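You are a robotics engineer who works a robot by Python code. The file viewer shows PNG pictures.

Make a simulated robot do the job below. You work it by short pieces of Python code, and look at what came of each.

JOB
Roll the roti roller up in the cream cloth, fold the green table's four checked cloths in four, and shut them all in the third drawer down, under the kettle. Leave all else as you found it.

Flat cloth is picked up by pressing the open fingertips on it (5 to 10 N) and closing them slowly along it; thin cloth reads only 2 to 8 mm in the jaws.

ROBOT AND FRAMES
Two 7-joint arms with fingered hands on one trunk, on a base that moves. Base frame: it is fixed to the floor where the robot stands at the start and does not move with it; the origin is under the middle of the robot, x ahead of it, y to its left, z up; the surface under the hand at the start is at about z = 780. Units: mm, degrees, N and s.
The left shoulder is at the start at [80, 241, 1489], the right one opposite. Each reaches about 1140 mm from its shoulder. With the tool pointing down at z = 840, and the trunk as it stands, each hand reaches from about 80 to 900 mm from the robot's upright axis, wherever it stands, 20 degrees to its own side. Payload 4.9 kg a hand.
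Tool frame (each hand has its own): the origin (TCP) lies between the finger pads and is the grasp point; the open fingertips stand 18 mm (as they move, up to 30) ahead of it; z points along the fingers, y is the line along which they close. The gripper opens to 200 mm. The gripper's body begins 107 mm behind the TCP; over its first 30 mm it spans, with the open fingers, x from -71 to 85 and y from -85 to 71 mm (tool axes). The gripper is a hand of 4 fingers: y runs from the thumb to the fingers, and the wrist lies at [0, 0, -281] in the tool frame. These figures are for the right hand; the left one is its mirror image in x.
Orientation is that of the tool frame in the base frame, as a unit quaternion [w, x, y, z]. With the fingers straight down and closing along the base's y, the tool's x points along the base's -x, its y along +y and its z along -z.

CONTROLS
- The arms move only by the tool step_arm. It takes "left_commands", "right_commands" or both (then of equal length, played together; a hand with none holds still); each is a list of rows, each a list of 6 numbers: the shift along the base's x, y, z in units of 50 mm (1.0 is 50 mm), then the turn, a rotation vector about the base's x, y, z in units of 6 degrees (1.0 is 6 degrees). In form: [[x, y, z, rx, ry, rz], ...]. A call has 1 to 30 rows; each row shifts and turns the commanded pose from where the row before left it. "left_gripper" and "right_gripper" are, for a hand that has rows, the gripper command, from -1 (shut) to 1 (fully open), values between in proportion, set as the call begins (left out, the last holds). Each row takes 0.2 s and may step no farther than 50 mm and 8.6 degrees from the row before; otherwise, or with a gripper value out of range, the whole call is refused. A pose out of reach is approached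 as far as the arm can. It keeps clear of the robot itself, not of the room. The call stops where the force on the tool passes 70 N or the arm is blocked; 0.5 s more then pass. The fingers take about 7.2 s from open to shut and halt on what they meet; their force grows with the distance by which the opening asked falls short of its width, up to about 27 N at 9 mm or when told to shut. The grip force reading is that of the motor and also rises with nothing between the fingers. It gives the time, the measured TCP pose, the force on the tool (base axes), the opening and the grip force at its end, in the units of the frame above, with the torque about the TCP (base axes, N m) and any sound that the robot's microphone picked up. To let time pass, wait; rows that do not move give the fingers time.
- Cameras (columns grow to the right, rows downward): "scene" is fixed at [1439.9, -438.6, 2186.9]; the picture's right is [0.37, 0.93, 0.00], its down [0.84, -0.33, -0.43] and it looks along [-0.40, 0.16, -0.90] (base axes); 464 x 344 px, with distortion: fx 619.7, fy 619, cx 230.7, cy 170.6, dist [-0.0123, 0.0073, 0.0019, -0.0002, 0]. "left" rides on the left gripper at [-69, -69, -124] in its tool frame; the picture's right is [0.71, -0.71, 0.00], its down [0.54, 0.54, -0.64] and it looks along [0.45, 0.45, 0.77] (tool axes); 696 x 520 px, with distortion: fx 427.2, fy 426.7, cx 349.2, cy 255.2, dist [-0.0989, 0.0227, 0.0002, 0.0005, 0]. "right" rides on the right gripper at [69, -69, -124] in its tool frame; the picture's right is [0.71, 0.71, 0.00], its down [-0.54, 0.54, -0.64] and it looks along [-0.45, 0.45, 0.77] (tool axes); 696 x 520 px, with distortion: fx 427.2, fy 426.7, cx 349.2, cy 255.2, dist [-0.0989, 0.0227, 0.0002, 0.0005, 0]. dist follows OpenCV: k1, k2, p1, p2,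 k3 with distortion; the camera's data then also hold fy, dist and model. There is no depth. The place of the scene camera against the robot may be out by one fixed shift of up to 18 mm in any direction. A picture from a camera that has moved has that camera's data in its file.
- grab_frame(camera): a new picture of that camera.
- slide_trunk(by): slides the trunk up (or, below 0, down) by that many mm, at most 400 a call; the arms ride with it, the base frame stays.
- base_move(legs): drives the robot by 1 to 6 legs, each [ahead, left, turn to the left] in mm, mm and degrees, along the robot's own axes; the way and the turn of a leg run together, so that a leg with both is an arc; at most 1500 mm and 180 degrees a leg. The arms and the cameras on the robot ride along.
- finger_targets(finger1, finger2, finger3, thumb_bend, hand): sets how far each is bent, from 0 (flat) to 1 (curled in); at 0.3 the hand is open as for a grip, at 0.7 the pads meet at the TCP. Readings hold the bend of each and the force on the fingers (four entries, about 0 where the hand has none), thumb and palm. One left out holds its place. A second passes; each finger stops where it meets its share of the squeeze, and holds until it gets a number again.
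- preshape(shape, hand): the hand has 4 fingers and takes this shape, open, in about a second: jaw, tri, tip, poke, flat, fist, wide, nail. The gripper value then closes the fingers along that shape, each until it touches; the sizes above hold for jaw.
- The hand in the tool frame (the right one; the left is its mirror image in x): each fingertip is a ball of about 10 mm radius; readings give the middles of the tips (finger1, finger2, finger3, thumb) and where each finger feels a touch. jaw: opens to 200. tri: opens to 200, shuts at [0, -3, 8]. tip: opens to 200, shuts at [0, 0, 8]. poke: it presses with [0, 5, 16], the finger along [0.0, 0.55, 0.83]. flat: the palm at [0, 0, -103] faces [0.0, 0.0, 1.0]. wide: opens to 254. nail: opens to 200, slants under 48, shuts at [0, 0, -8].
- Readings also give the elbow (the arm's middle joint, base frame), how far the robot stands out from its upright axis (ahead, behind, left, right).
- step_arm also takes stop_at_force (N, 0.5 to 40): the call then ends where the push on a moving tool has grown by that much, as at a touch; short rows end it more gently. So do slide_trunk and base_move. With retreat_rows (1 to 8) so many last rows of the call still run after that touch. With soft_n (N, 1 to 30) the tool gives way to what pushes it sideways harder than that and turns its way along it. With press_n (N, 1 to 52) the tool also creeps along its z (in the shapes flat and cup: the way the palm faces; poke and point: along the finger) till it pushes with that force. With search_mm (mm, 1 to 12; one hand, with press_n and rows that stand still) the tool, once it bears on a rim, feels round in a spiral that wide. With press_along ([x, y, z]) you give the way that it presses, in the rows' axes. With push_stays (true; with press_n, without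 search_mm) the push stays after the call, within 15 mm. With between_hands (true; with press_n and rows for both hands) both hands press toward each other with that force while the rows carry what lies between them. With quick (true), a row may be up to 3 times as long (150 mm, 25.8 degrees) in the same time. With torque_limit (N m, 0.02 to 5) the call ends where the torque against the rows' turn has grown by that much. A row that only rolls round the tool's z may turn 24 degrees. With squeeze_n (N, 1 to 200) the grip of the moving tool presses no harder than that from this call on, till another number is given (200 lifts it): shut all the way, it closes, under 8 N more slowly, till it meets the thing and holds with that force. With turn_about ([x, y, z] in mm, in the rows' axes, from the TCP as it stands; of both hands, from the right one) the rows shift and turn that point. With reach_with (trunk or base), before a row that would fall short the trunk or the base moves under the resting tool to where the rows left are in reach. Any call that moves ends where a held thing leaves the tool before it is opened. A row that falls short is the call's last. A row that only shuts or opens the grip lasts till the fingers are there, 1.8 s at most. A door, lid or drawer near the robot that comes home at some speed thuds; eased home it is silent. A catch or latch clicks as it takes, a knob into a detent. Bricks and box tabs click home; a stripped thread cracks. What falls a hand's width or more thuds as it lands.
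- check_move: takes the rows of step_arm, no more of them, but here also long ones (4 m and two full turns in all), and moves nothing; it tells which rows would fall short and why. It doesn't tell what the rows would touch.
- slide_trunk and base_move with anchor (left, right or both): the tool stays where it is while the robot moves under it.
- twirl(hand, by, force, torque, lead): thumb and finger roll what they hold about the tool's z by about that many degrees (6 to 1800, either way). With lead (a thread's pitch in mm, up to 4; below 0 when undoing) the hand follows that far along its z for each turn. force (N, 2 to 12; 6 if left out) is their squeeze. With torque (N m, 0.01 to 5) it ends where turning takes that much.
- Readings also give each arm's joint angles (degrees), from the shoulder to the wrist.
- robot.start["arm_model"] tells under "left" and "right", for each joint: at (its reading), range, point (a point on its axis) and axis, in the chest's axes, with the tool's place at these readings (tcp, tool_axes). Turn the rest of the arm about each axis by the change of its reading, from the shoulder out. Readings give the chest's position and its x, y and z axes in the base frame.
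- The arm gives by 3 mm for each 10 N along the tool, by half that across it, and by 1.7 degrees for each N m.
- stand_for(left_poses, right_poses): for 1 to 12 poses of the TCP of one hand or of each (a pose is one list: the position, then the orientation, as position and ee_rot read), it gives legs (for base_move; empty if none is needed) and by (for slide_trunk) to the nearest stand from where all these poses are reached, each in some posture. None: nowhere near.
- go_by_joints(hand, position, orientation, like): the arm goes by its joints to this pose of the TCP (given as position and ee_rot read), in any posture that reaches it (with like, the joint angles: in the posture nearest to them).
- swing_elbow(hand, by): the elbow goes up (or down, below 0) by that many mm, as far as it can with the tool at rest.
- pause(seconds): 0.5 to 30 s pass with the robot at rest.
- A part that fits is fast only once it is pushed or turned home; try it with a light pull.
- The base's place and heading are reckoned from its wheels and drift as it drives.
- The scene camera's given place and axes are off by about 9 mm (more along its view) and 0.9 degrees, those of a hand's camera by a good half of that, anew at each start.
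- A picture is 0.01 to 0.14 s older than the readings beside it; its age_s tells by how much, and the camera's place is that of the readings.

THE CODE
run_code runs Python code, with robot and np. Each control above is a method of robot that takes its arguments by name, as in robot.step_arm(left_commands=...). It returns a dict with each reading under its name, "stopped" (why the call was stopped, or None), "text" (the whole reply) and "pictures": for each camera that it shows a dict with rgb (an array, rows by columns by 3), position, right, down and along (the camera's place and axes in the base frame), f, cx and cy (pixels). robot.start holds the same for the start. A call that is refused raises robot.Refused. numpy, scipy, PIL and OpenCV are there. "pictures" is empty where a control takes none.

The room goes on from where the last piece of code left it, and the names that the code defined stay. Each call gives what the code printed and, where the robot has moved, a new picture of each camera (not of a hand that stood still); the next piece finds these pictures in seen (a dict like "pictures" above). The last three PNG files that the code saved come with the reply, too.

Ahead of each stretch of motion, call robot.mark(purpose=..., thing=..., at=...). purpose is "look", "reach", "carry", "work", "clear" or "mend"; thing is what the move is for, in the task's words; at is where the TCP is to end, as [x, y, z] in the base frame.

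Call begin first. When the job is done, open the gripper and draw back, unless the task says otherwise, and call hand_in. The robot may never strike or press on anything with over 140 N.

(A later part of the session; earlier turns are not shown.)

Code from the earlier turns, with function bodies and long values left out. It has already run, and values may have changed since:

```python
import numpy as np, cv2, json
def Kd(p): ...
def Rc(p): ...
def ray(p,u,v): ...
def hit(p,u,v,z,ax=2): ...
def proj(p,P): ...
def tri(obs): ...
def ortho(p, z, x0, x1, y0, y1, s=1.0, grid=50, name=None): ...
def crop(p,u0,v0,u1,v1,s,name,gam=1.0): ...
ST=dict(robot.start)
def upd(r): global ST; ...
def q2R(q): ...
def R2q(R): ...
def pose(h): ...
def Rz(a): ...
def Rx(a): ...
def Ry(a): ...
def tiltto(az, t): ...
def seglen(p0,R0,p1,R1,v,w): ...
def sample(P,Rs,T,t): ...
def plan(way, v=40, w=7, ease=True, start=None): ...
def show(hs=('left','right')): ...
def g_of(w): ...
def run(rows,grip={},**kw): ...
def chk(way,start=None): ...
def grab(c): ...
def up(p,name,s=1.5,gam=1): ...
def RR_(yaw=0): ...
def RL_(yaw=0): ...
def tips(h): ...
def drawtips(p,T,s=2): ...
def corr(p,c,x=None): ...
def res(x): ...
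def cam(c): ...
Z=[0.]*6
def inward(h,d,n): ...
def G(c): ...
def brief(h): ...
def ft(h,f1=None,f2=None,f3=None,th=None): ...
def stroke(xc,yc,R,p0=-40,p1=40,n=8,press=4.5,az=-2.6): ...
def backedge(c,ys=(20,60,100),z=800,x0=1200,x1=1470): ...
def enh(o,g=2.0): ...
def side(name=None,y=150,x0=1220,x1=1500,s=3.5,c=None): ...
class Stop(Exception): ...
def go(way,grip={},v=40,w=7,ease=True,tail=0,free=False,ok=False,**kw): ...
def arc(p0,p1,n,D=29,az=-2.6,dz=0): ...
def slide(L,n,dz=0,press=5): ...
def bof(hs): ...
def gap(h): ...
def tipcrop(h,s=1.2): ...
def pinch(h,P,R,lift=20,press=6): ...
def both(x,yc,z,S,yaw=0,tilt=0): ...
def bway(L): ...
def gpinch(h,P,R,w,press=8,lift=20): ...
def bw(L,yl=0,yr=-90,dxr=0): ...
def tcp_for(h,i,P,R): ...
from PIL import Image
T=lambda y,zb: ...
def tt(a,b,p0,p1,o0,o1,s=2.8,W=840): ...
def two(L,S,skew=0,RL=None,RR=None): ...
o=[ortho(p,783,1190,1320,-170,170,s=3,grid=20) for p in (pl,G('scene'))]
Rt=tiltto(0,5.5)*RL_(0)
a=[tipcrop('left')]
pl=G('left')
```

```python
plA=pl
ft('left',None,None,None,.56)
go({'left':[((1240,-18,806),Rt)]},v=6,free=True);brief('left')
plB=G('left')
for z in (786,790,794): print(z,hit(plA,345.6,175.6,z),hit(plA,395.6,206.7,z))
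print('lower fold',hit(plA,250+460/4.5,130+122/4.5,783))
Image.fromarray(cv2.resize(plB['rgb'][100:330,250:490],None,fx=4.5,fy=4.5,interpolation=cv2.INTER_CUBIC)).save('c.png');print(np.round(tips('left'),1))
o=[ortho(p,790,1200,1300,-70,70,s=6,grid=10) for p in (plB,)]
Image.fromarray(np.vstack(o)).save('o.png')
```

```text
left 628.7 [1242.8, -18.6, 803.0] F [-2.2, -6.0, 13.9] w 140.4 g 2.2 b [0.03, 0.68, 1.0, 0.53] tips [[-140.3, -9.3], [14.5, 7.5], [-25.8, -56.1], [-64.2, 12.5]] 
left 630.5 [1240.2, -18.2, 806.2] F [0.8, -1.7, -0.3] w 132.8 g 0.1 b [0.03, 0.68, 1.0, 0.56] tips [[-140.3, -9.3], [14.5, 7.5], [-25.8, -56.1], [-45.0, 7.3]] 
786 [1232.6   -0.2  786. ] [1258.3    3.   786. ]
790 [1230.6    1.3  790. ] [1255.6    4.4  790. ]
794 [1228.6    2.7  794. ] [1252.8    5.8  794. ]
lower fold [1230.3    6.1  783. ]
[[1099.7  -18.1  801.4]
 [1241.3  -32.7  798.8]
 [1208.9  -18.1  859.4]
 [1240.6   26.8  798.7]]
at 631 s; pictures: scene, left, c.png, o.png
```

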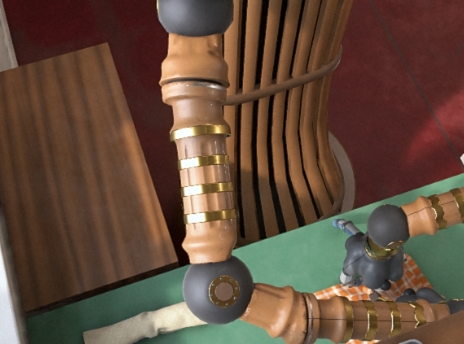

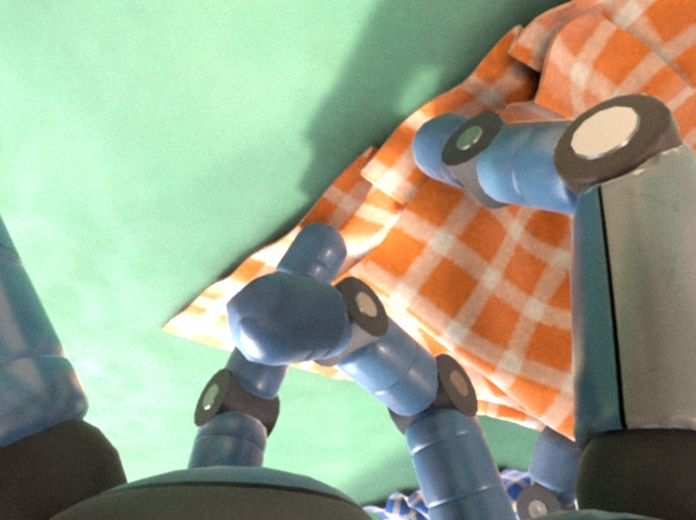

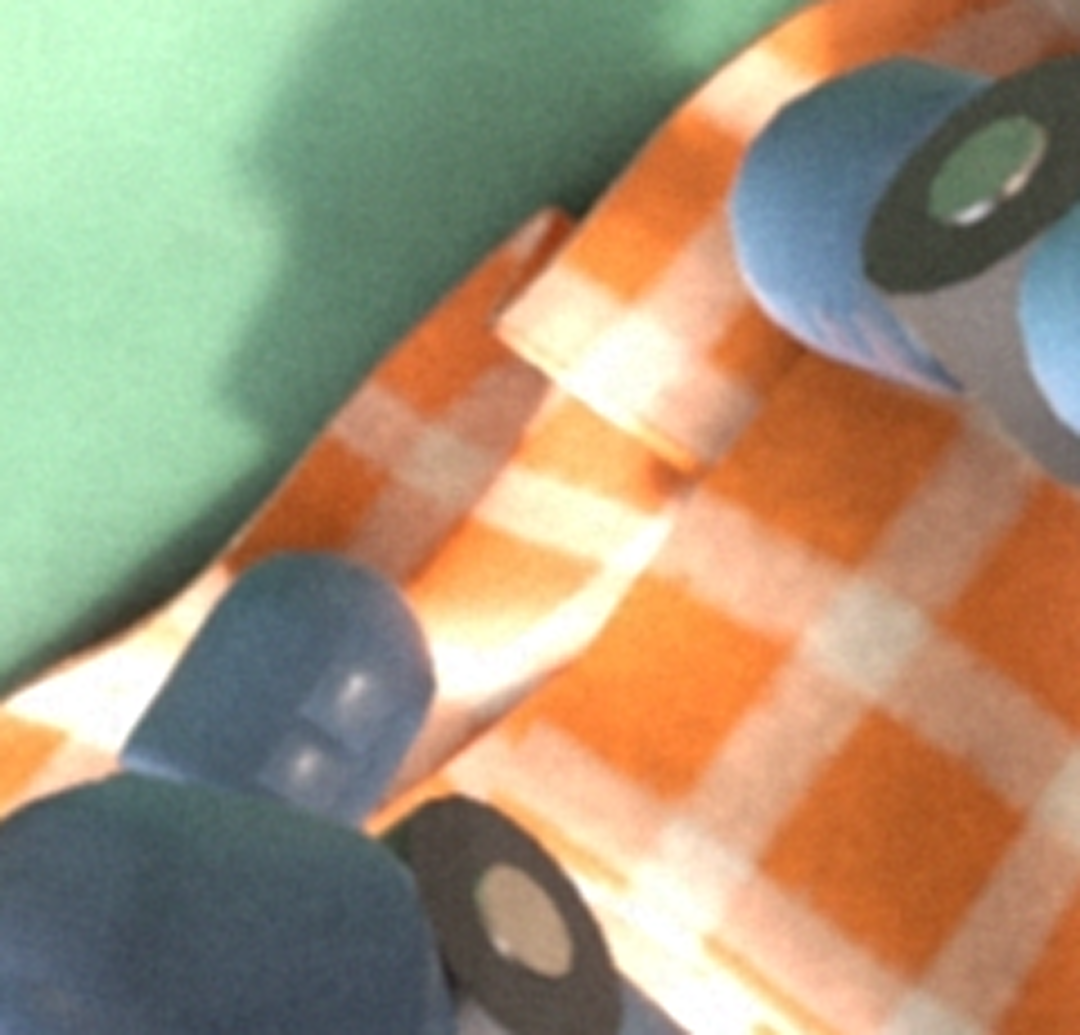

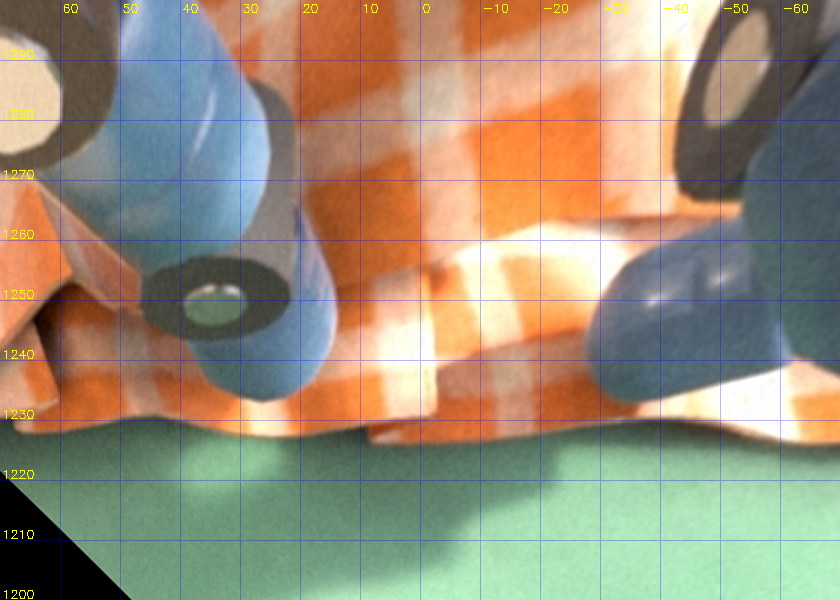

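```python
F=lambda y,zb: tcp_for('left',1,[1243,y,zb],Rt)
go({'left':[(F(-28,782.8),None),(F(-13,782.8),None),(F(-6,786),None)]},v=5,free=True);brief('left');a=[tipcrop('left',1.6)]
go({'left':[(F(-6,784),None)]},v=5,free=True)
ft('left',None,None,None,.66);a.append(tipcrop('left',1.6));print(np.round(tips('left'),1))
Image.fromarray(np.hstack(a)).save('o.png')
```

```text
left 632.4 [1241.3, 9.3, 803.7] F [0.1, -1.1, 0.3] w 132.8 g 0.1 b [0.03, 0.68, 1.0, 0.56] tips [[-140.3, -9.3], [14.5, 7.5], [-25.8, -56.1], [-45.0, 7.3]] 
left 634.3 [1242.4, 7.7, 800.7] F [0.9, -0.8, 0.5] w 125.6 g 0.1 b [0.03, 0.68, 1.0, 0.81] tips [[-140.3, -9.3], [14.5, 7.5], [-25.8, -56.1], [-6.7, 1.8]] 
[[1101.9    7.8  796.2]
 [1243.5   -6.8  793.3]
 [1211.2    7.6  854. ]
 [1242.4   14.4  798.9]]
at 635 s; pictures: scene, left, o.png
```

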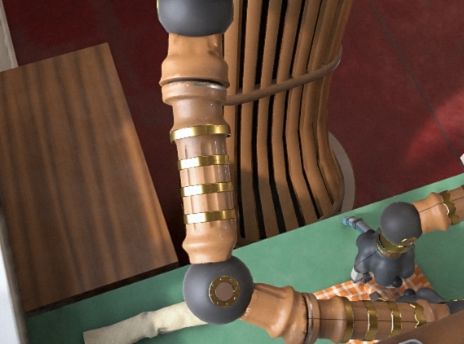

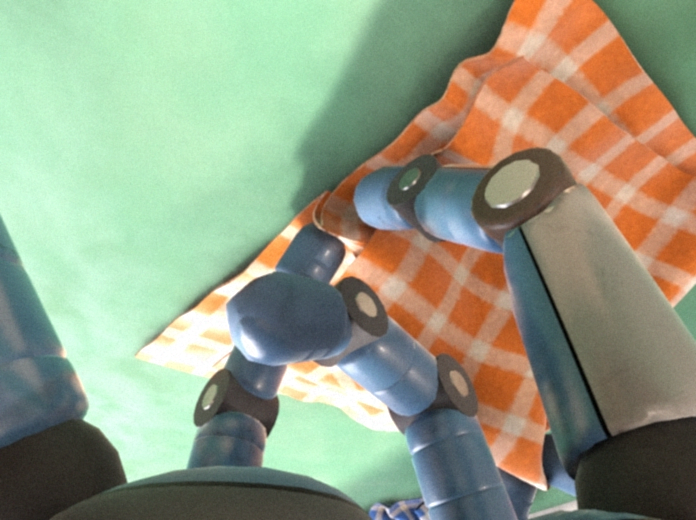

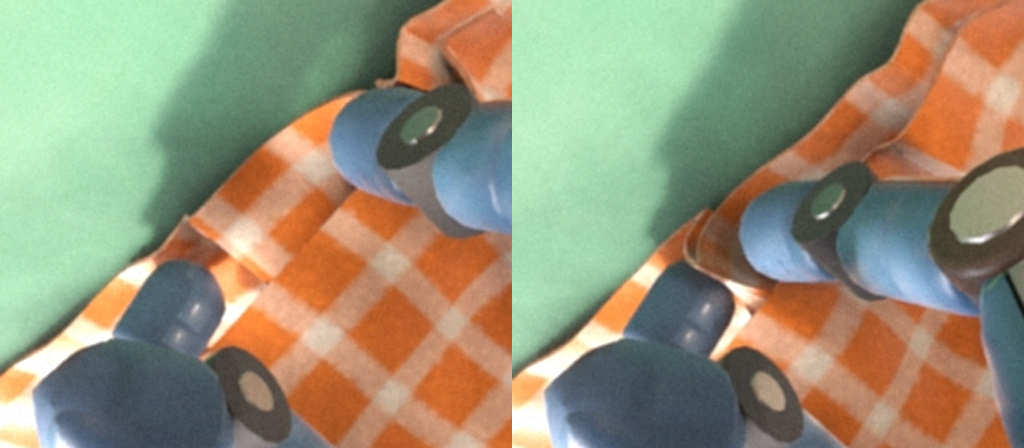

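```python
ft('left',None,None,None,.70);a=[tipcrop('left',1.6)]
ft('left',None,.77,None,.77);print(gap('left'));a.append(tipcrop('left',1.6))
go({'left':[((1240,5,830),None)]},v=12,free=True);print(gap('left'));a.append(tipcrop('left',1.6))
Image.fromarray(np.hstack(a)).save('o.png')
```

```text
left 635.7 [1242.0, 8.3, 801.0] F [0.9, -1.0, 0.4] w 126.0 g 0.1 b [0.03, 0.68, 1.0, 0.7] tips [[-140.3, -9.3], [14.5, 7.5], [-25.8, -56.1], [-8.2, 6.2]] 
left 636.7 [1242.0, 8.3, 801.0] F [1.1, -0.7, 0.5] w 125.6 g 0.0 b [0.03, 0.68, 1.0, 0.72] tips [[-140.3, -9.3], [15.1, 8.5], [-25.8, -56.1], [-4.6, 4.8]] 
20.08033864256278
20.08033864256278
at 638 s; pictures: scene, left, o.png
```

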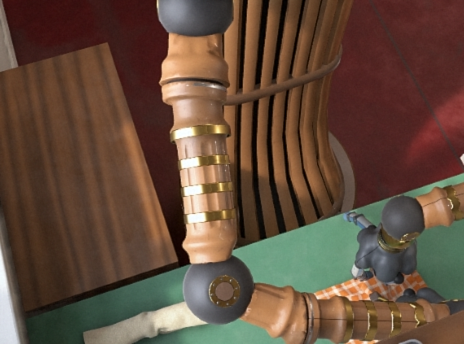

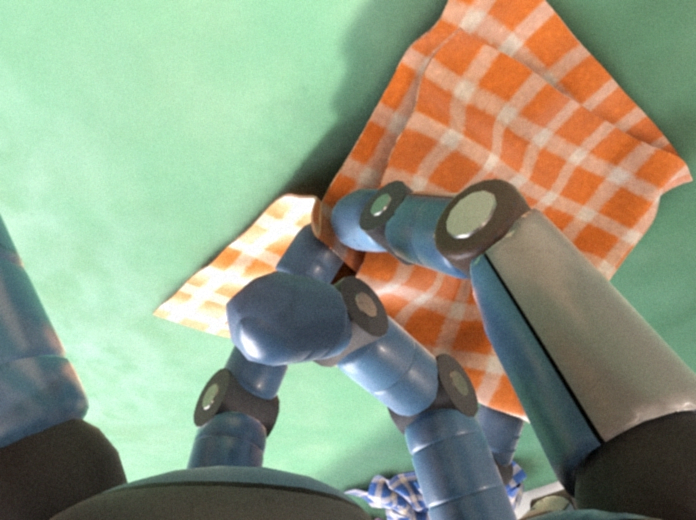

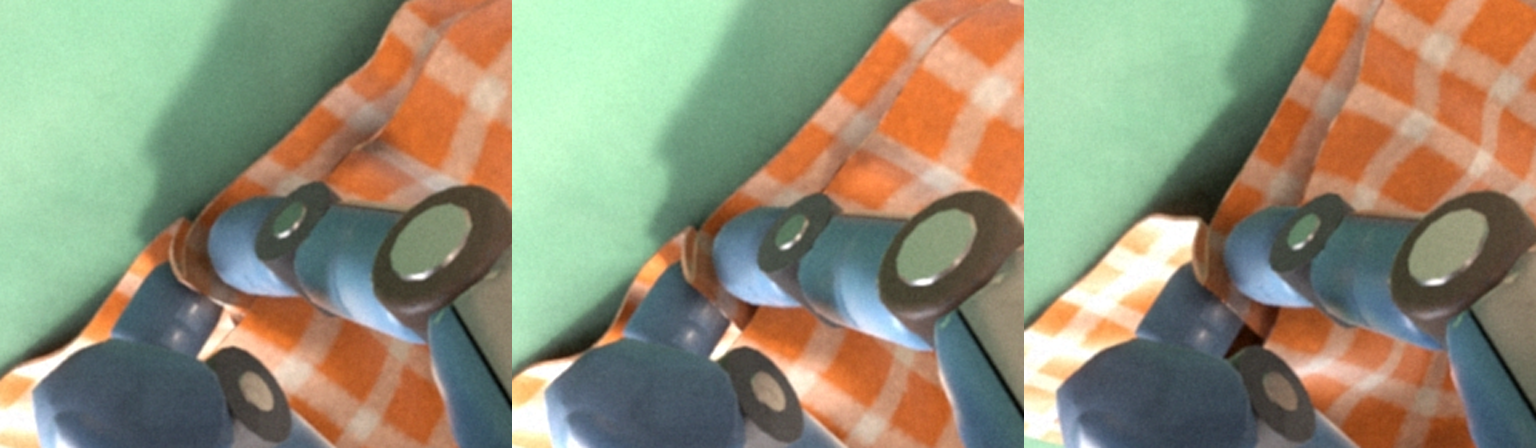

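```python
robot.mark(purpose="work",thing="orange checked cloth (second fold: lift by the middle)",at=[1215,60,990])
RLn=tiltto(0,6)*RL_(0);RRf=tiltto(180,6)*RR_(0)
def pair(L,S): return {'left':[((x,y,z),RLn) for x,y,z in L],'right':[((x+S,y,z),RRf) for x,y,z in L]}
W=pair([(1233,2,890),(1225,15,950),(1205,70,992)],136)
chk(W);go(W,v=22,free=True);brief('left');brief('right');print(gap('left'),gap('right'))
```

```text
every row is in reach
left fingertips at the last pose, as now bent (base frame): [[1065.0, 70.0, 987.0], [1205.0, 55.0, 984.0], [1173.0, 69.0, 1046.0], [1205.0, 75.0, 987.0]]
right fingertips at the last pose, as now bent (base frame): [[1372.0, 70.0, 1046.0], [1340.0, 83.0, 985.0], [1481.0, 71.0, 988.0], [1340.0, 64.0, 987.0]]
left 641.3 [1204.7, 69.7, 991.3] F [0.8, -0.4, -0.5] w 125.6 g 0.0 b [0.03, 0.68, 1.0, 0.72] tips [[-140.3, -9.3], [15.1, 8.5], [-25.8, -56.1], [-4.6, 4.8]] 
right 641.3 [1341.1, 70.7, 991.8] F [0.1, 0.5, -0.2] w 52.9 g 0.0 b [1.0, 0.69, 0.01, 0.71] tips [[-26.4, -56.9], [12.8, 6.9], [-140.5, -9.8], [-6.4, 4.9]] 
20.08033864256278 19.306216615380656
at 641 s; pictures: scene, right, left
```

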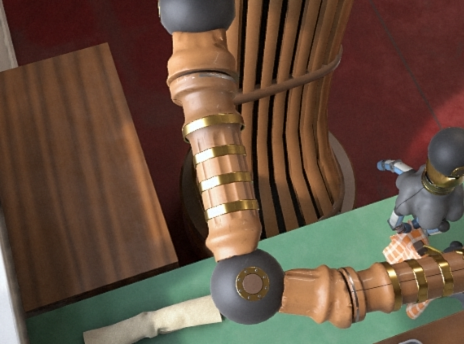

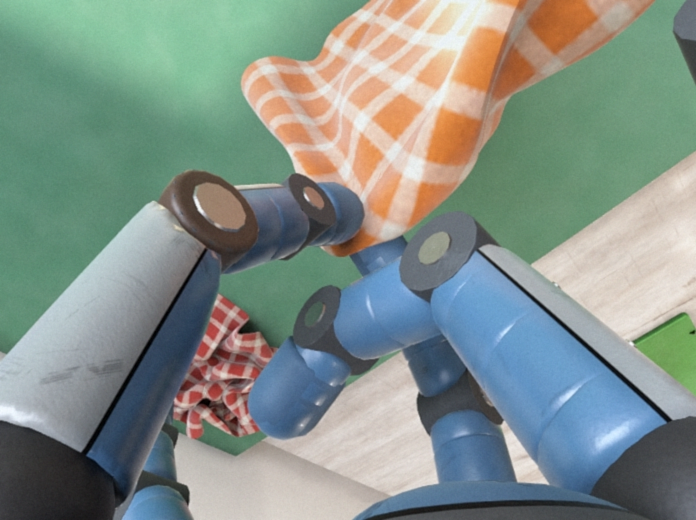

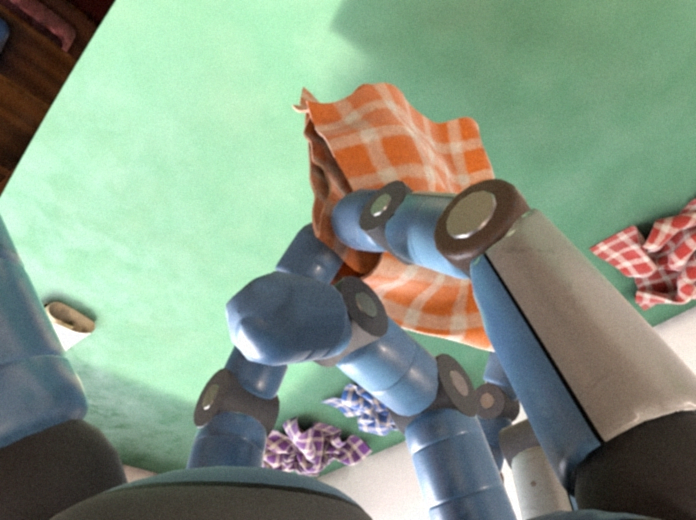

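```python
pl=G('left');pr=G('right');ps=G('scene')
Image.fromarray(cv2.resize(pl['rgb'][60:380,250:540],None,fx=3.2,fy=3.2,interpolation=cv2.INTER_CUBIC)).save('c.png')
Image.fromarray(cv2.resize(ps['rgb'][210:344,340:464],None,fx=7,fy=7,interpolation=cv2.INTER_CUBIC)).save('d.png')
```

```text
at 642 s; pictures: c.png, d.png
```

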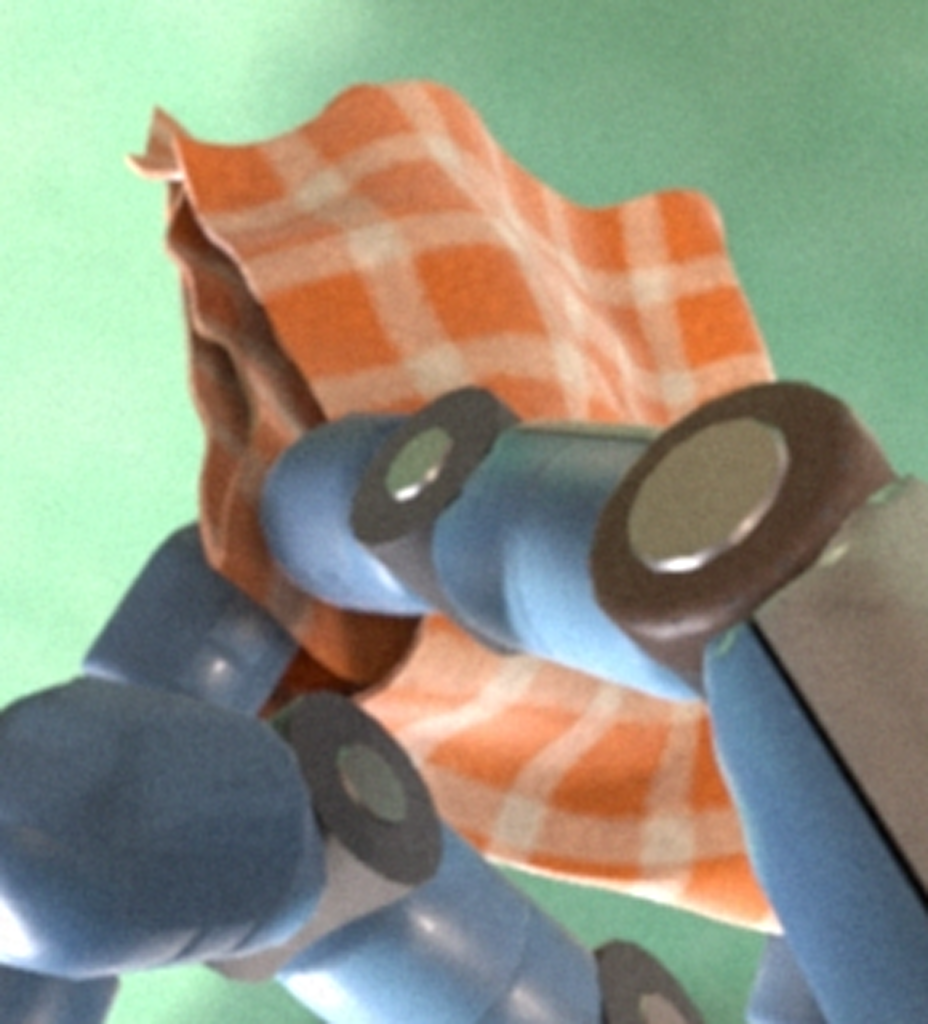

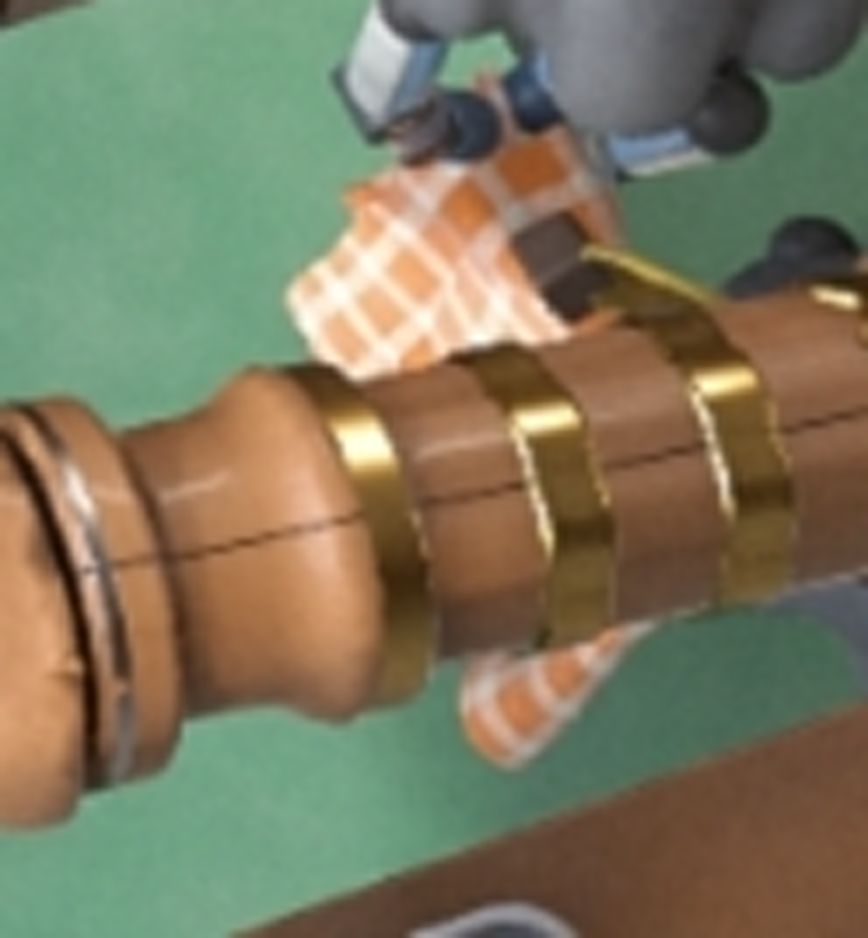

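```python
robot.mark(purpose="carry",thing="orange checked cloth (folded) to the table's left front",at=[1118,195,812])
W={'left':[((1160,220,985),RLn),((1118,338,965),RLn)],'right':[((1305,220,985),RRf),((1267,338,965),RRf)]}
chk(W);go(W,v=30,free=True);upd(robot.pause(seconds=.5));brief('left');brief('right');print(gap('left'),gap('right'))
```

```text
left hand would fall short: row 2, 3 (row 2: joint 4 at its end (1 is at the shoulder); short by 34.0 mm and 0.0 degrees; the last pose is in reach with the trunk moved by 50.0 mm; with reach_with the robot looks for a place from which the rows are in reach)
left fingertips at the last pose, as now bent (base frame): [[978.0, 338.0, 960.0], [1118.0, 323.0, 957.0], [1086.0, 338.0, 1019.0], [1119.0, 343.0, 961.0]]
right fingertips at the last pose, as now bent (base frame): [[1298.0, 338.0, 1019.0], [1266.0, 351.0, 958.0], [1407.0, 338.0, 961.0], [1266.0, 332.0, 960.0]]
left 645.1 [1161.4, 220.7, 984.6] F [1.1, -0.3, -0.6] w 125.6 g 0.1 b [0.03, 0.68, 1.0, 0.72] tips [[-140.3, -9.3], [15.6, 8.3], [-25.8, -56.1], [-4.6, 4.8]] 
right 645.1 [1295.8, 247.3, 980.1] F [0.0, 1.1, -1.0] w 52.6 g 0.0 b [1.0, 0.69, 0.01, 0.71] tips [[-26.4, -56.9], [12.8, 6.9], [-140.5, -9.8], [-6.4, 4.9]] 
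20.503170486536956 19.306216615380656
at 645 s; pictures: scene, right, left
```

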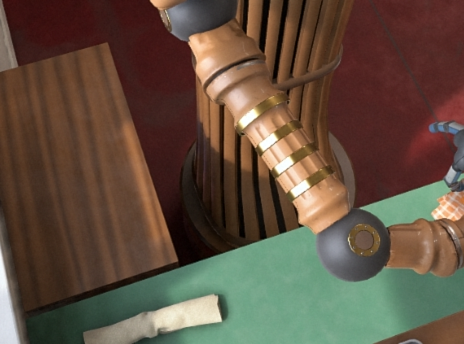

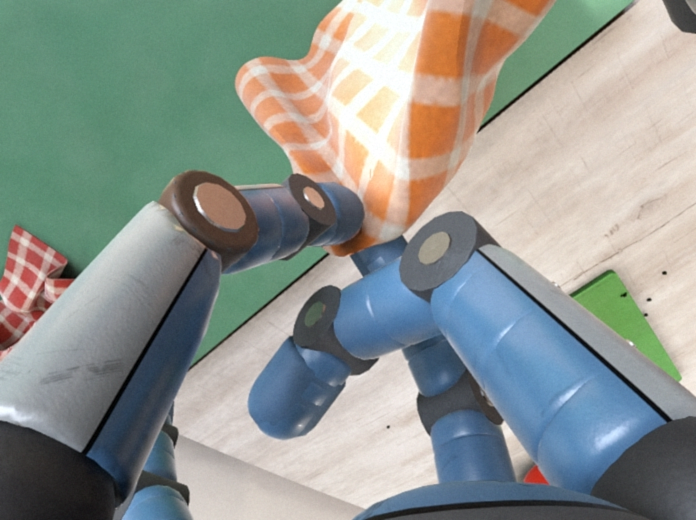

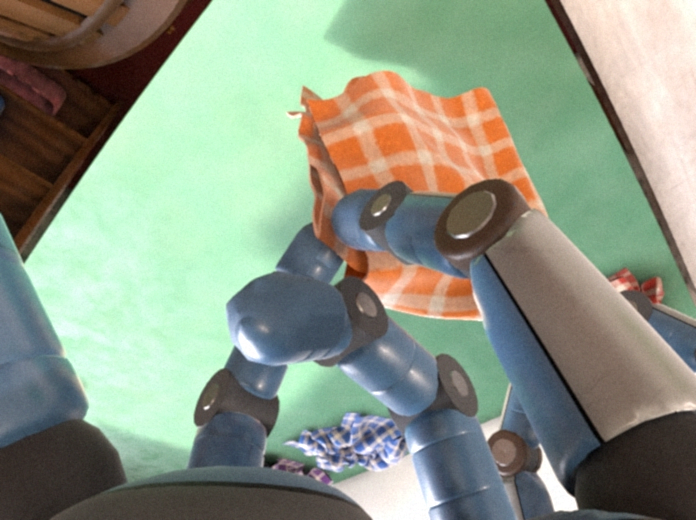

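```python
def reach(way,start=None):
    rows=plan(way,120,20,False,start)
    t=robot.check_move(**{h+'_commands':x for h,x in rows.items()})['text']
    ok=t.startswith('every row is in reach')
    if not ok: print(t)
    return ok
def gok(way,**kw):
    if not reach(way): raise Stop('out of reach')
    return go(way,free=True,**kw)
r=upd(robot.slide_trunk(by=70,anchor='both'));print(r['stopped'],ST['chest_position'] if 'chest_position' in ST else '')
W={'left':[((1120,338,965),RLn)],'right':[((1269,338,965),RRf)]}
gok(W,v=30);upd(robot.pause(seconds=.5));brief('left');brief('right');print(gap('left'),gap('right'))
```

```text
None 
left 651.3 [1120.4, 338.2, 965.4] F [0.8, -1.3, 0.1] w 125.6 g 0.1 b [0.03, 0.68, 1.0, 0.72] tips [[-140.3, -9.3], [15.6, 8.3], [-25.8, -56.1], [-4.6, 4.8]] 
right 651.3 [1268.5, 338.3, 965.8] F [-0.4, -0.4, 0.3] w 52.6 g 0.1 b [1.0, 0.69, 0.01, 0.71] tips [[-26.4, -56.9], [13.3, 7.0], [-140.5, -9.8], [-6.4, 4.9]] 
20.503170486536956 19.854218695279855
at 652 s; pictures: scene, right, left
```

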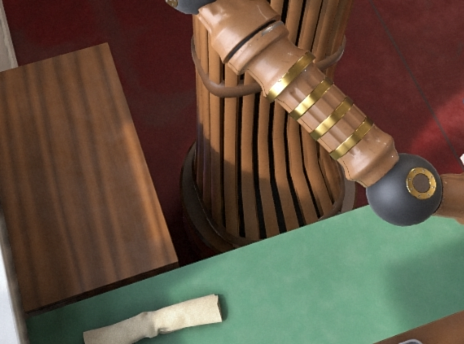

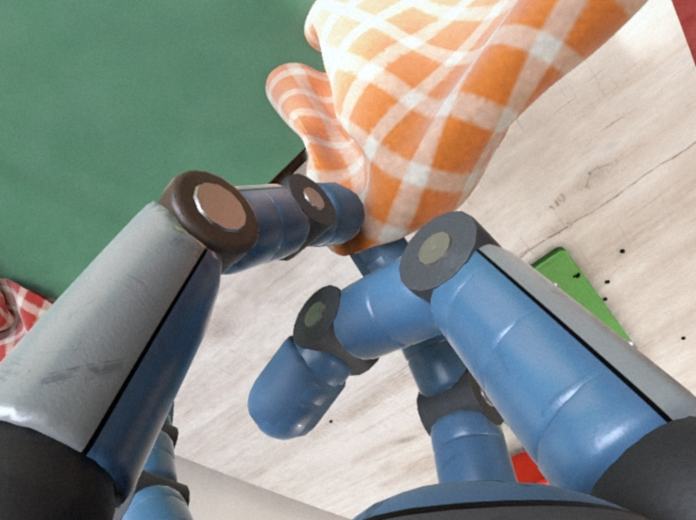

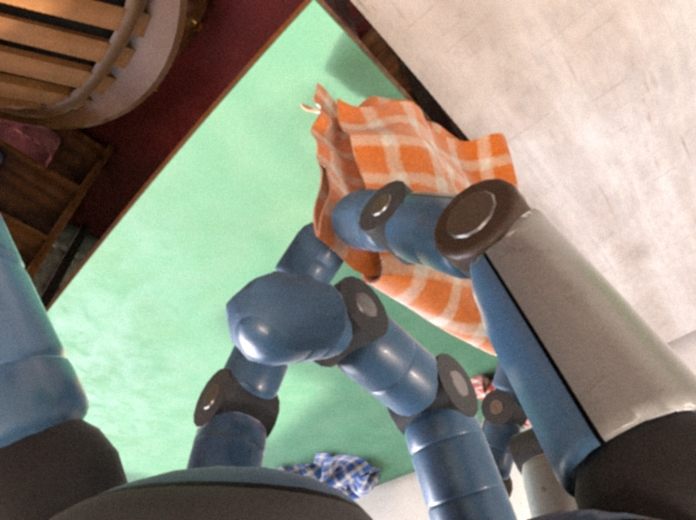

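```python
robot.mark(purpose="carry",thing="orange checked cloth (folded) laid on the table",at=[1120,150,810])
W=pair([(1120,318,935),(1120,258,905),(1120,200,860),(1120,162,826),(1120,148,812)],150)
gok(W,v=24);brief('left');brief('right');print(gap('left'),gap('right'))
ps=G('scene');pl=G('left');pr=G('right');o=[ortho(p,788,1080,1320,100,350,s=2.4,grid=20) for p in (pl,pr,ps)]
Image.fromarray(np.hstack(o)).save('o.png')
```

```text
left 655.1 [1119.9, 147.5, 811.8] F [1.3, -1.2, -0.6] w 125.6 g 0.1 b [0.03, 0.68, 1.0, 0.72] tips [[-140.3, -9.3], [15.6, 8.3], [-25.8, -56.1], [-4.6, 4.8]] 
right 655.1 [1269.9, 147.3, 812.1] F [-1.5, 0.8, 1.1] w 52.6 g 0.0 b [1.0, 0.69, 0.01, 0.71] tips [[-26.4, -56.9], [13.3, 7.0], [-140.5, -9.8], [-6.4, 4.9]] 
20.503170486536956 19.854218695279855
at 655 s; pictures: scene, right, left, o.png
```

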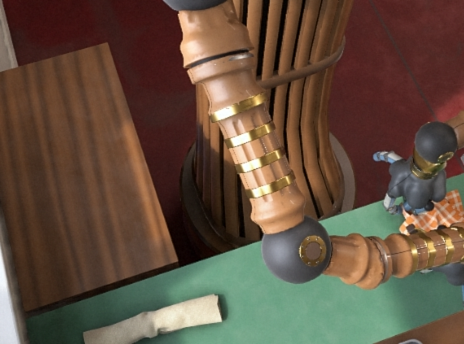

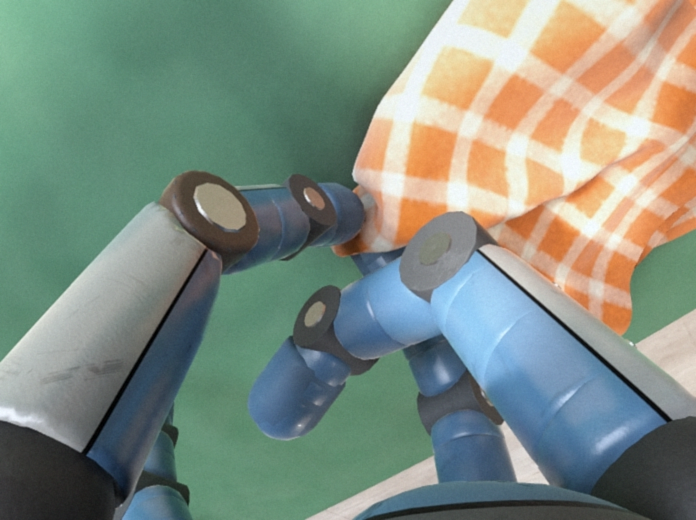

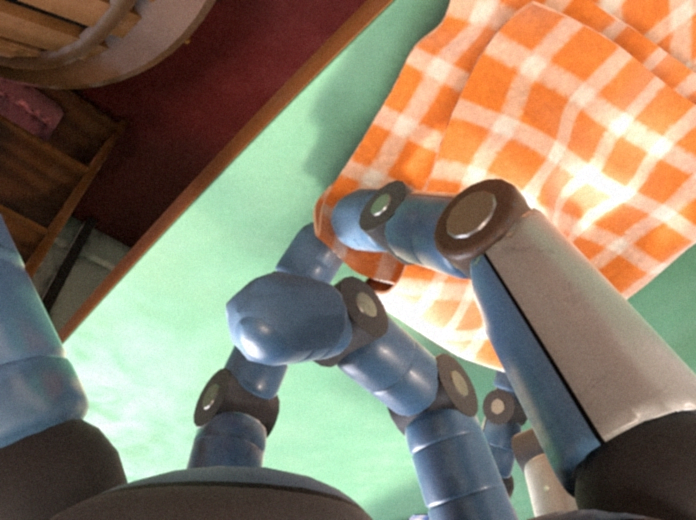

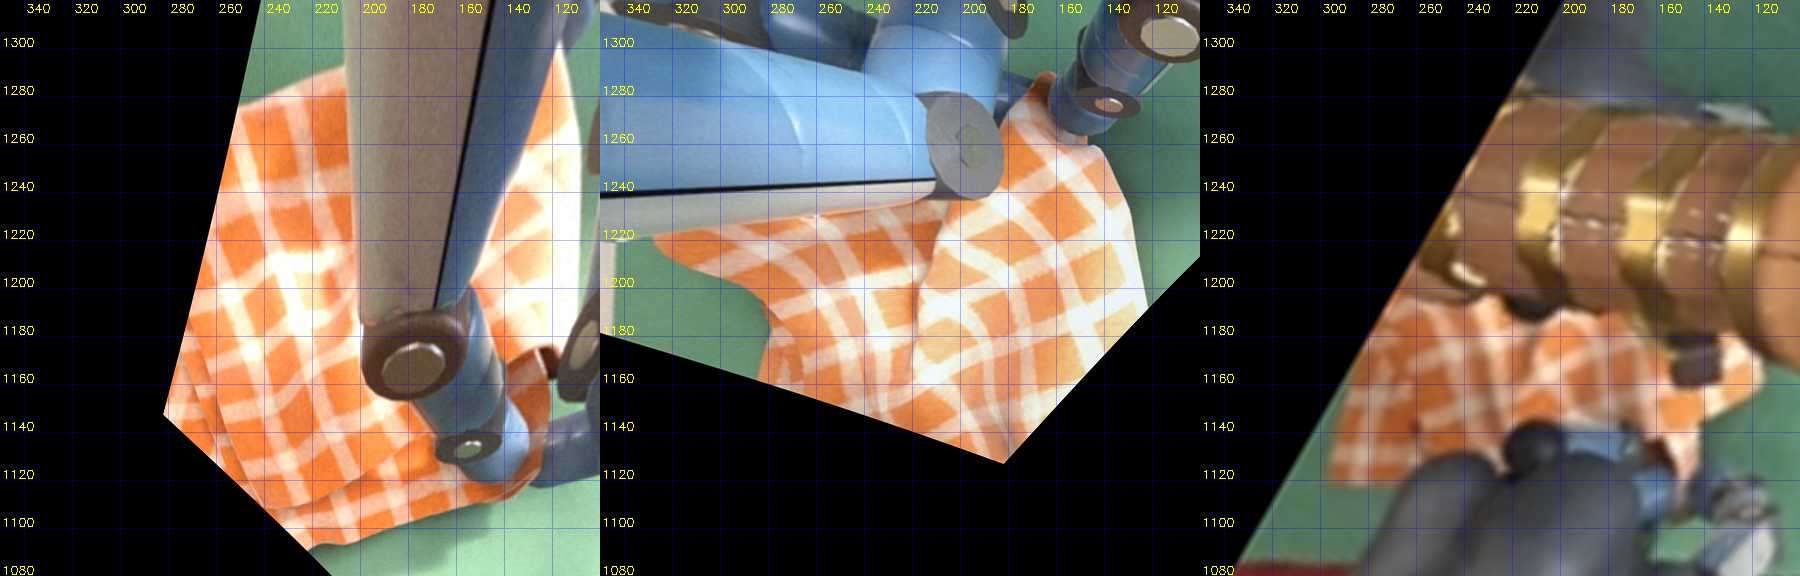

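```python
gok(pair([(1120,143,804)],150),v=10)
ft('left',None,.62,None,.64);ft('right',None,.64,None,.62)
robot.mark(purpose="clear",thing="orange checked cloth",at=[1130,250,920])
gok({'left':[((1118,140,850),None),((1120,250,930),RL_(0))],'right':[((1272,140,855),None),((1230,20,920),RR_(0))]},v=28)
ps=G('scene');pl=G('left');pr=G('right');o=[ortho(p,790,1060,1320,90,350,s=2.3,grid=20) for p in (pl,pr,ps)]
Image.fromarray(np.hstack(o)).save('o.png')
```

```text
left 656.9 [1119.4, 143.0, 804.0] F [0.2, -1.2, 1.0] w 127.4 g 0.1 b [0.03, 0.62, 1.0, 0.64] tips [[-140.3, -9.3], [28.5, 7.7], [-25.8, -56.1], [-22.5, 5.7]] 
right 658.1 [1270.4, 143.0, 803.8] F [0.3, 1.0, 1.1] w 58.3 g 0.0 b [1.0, 0.64, 0.01, 0.62] tips [[-26.4, -56.9], [24.1, 7.9], [-140.5, -9.8], [-26.1, 6.0]]
at 660 s; pictures: scene, right, left, o.png
```

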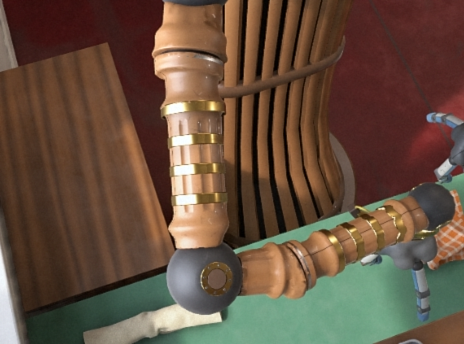

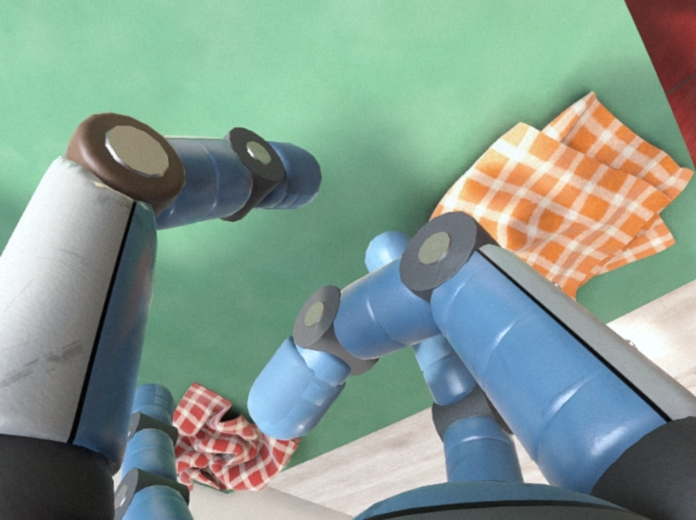

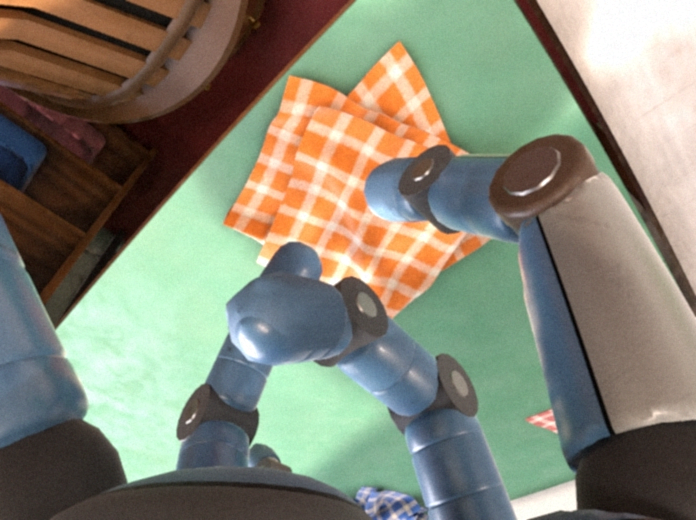

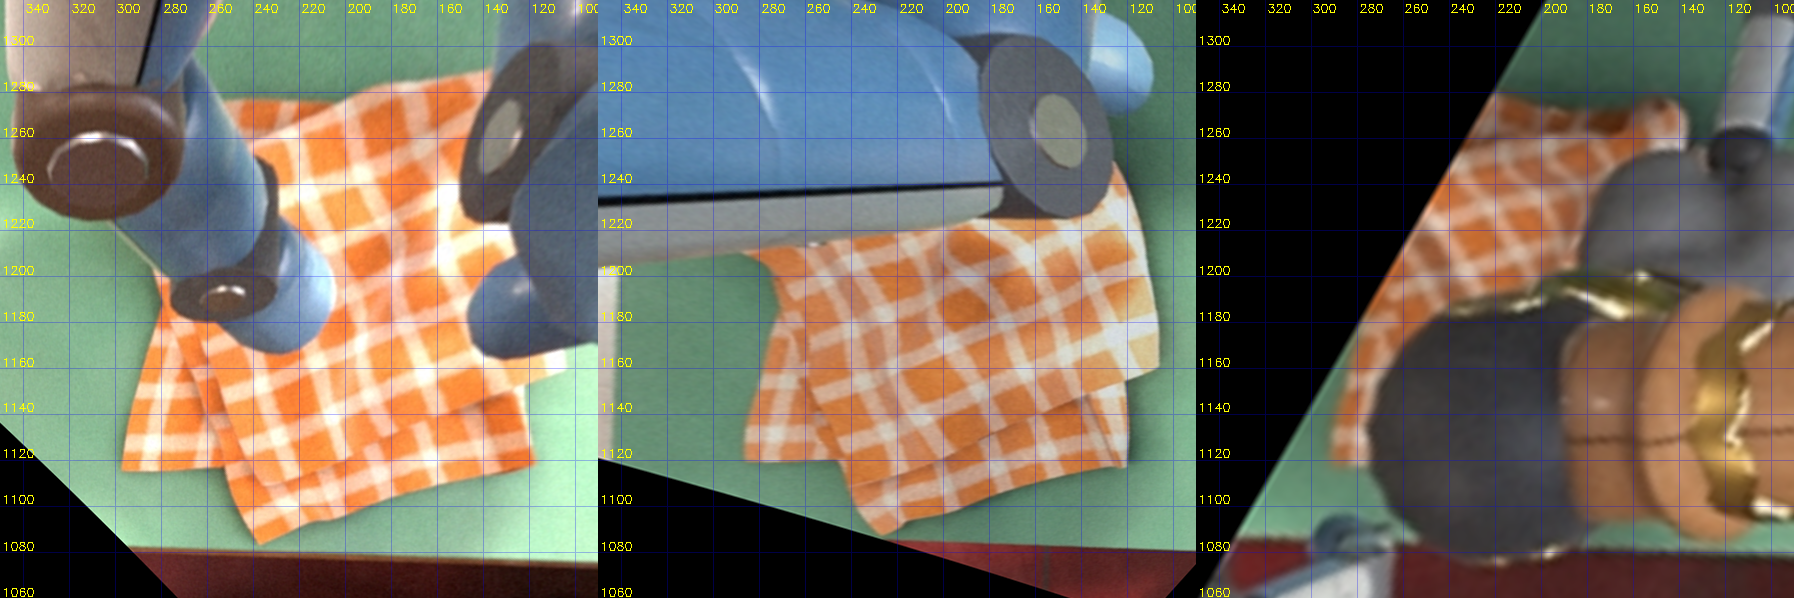

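```python
for h in ('left','right'):
    m=robot.start['arm_model'][h]
    print(h,[j['range'] for j in m['joints']] if 'joints' in m else m)
print({k:ST[k] for k in ST if 'allow' in k or 'trunk' in k or 'stands' in k or 'joint angles' in k})
Image.fromarray(cv2.resize(pl['rgb'][0:340,0:400],None,fx=2.6,fy=2.6,interpolation=cv2.INTER_CUBIC)).save('c.png')
for u,v in [(355,0),(290,72),(200,165),(100,275)]: print(hit(pl,u,v,780.5))
```

```text
left {'at': [-60.92, 47.05, 80.98, 93.16, -46.85, -98.62, 64.79], 'range': [[-107.0, 107.0], [-66.0, 124.0], [-147.0, 147.0], [2.0, 147.0], [-164.0, 164.0], [-115.0, 115.0], [-172.0, 172.0]], 'point': [[73.4, 244.7, 110.2], [73.9, 244.4, -0.1], [122.0, 158.4, -91.1], [272.1, -26.3, -298.6], [407.0, 3.8, -305.9], [657.8, 122.2, -262.5], [658.3, 121.9, -332.5]], 'axis': [[-0.0041, 0.0023, 1.0], [-0.8739, -0.4861, -0.0025], [-0.3586, 0.6412, 0.6784], [0.1871, -0.6627, 0.7252], [-0.8934, -0.4217, -0.1549], [0.4259, -0.9047, 0.0064], [-0.0073, 0.0037, 1.0]], 'slides': [False, False, False, False, False, False, False], 'tcp': [659.9, 121.1, -543.2], 'tool_axes': [[-1.0, -0.0001, -0.0073], [0.0, 1.0, -0.0037], [0.0073, -0.0037, -1.0]]}
right {'at': [67.49, 44.87, -79.14, 90.12, 44.21, -97.61, -75.17], 'range': [[-107.0, 107.0], [-66.0, 124.0], [-147.0, 147.0], [2.0, 147.0], [-164.0, 164.0], [-115.0, 115.0], [-172.0, 172.0]], 'point': [[73.4, -237.2, 111.3], [73.9, -237.4, 1.0], [110.5, -325.1, -93.7], [235.6, -519.2, -309.1], [373.5, -512.6, -320.1], [642.2, -441.2, -281.5], [642.6, -441.5, -351.5]], 'axis': [[0.0041, -0.0023, -1.0], [-0.9238, -0.3829, -0.0029], [0.273, -0.6534, -0.7061], [0.0896, -0.7135, 0.6949], [0.9573, 0.2543, 0.1377], [0.256, -0.9667, 0.0059], [0.0066, -0.0044, -1.0]], 'slides': [False, False, False, False, False, False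, False], 'tcp': [644.0, -442.4, -562.2], 'tool_axes': [[-1.0, 0.0, -0.0066], [0.0, 1.0, -0.0044], [0.0066, -0.0044, -1.0]]}
{'left_joint angles': [67.4, 81.5, -130.6, 139.3, 51.9, -72.1, -8.8], 'right_joint angles': [23.9, 71.7, -111.6, 113.2, 64.2, -78.3, 5.6], 'trunk travel left (down, up)': [-475.0, 365.0], 'stands out': [640.0, 300.0, 710.0, 450.0], "left joints allow a turn about the tool's z of": [180.0, -220.0], "right joints allow a turn about the tool's z of": [200.0, -190.0]}
[1083.5  293.6  780.5]
[1083.7  236.5  780.5]
[1079.1  141.8  780.5]
[1072.3  -15.4  780.5]
at 660 s; pictures: c.png
```

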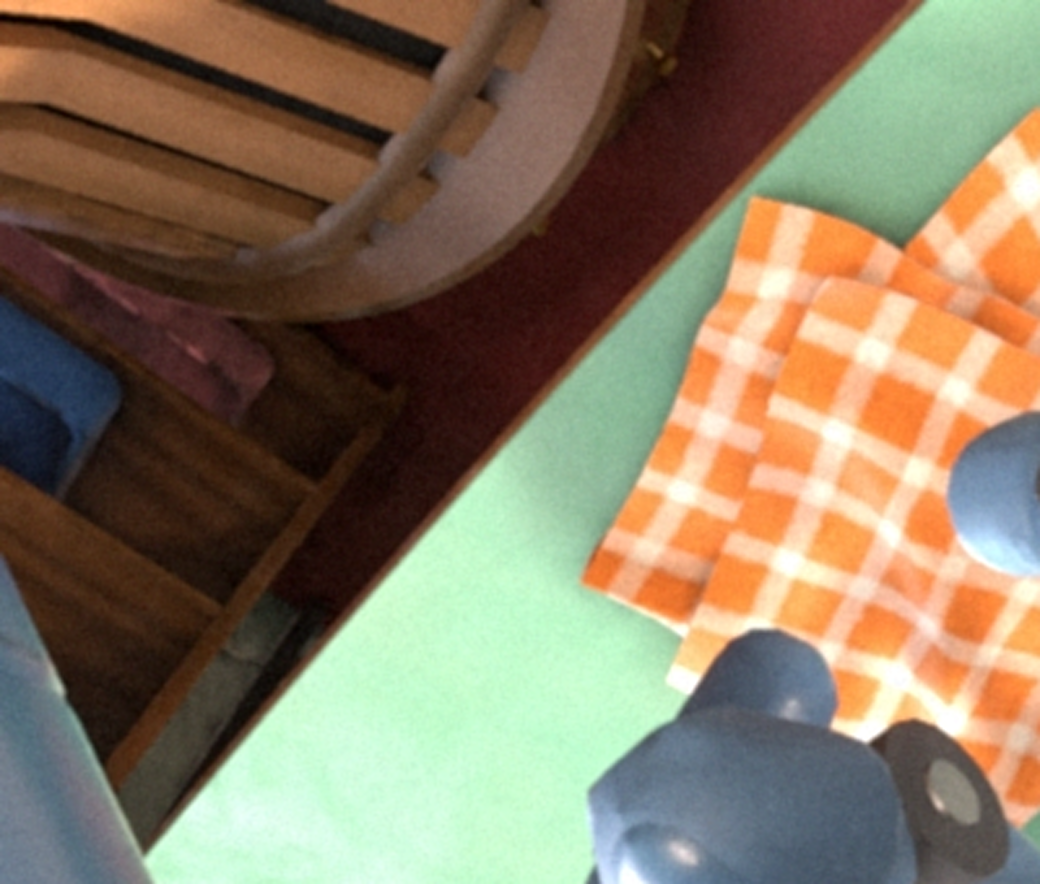

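```python
ps=G('scene'); pl=G('left'); pr=G('right')
Image.fromarray(ps['rgb']).resize((1392,1032),Image.LANCZOS).save('s.png')
Image.fromarray(pl['rgb']).save('l.png');Image.fromarray(pr['rgb']).save('r.png')
brief('left');brief('right')
```

```text
left 660.4 [1120.8, 250.3, 929.9] F [0.4, -1.3, 0.5] w 127.4 g 0.1 b [0.03, 0.62, 1.0, 0.65] tips [[-140.3, -9.3], [28.5, 7.7], [-25.8, -56.1], [-22.5, 5.7]] 
right 660.4 [1230.5, 20.6, 920.0] F [-0.8, 1.3, -0.3] w 58.3 g 0.2 b [1.0, 0.64, 0.01, 0.62] tips [[-26.4, -56.9], [24.1, 7.9], [-140.5, -9.8], [-26.1, 6.0]]
at 660 s; pictures: s.png, l.png, r.png
```

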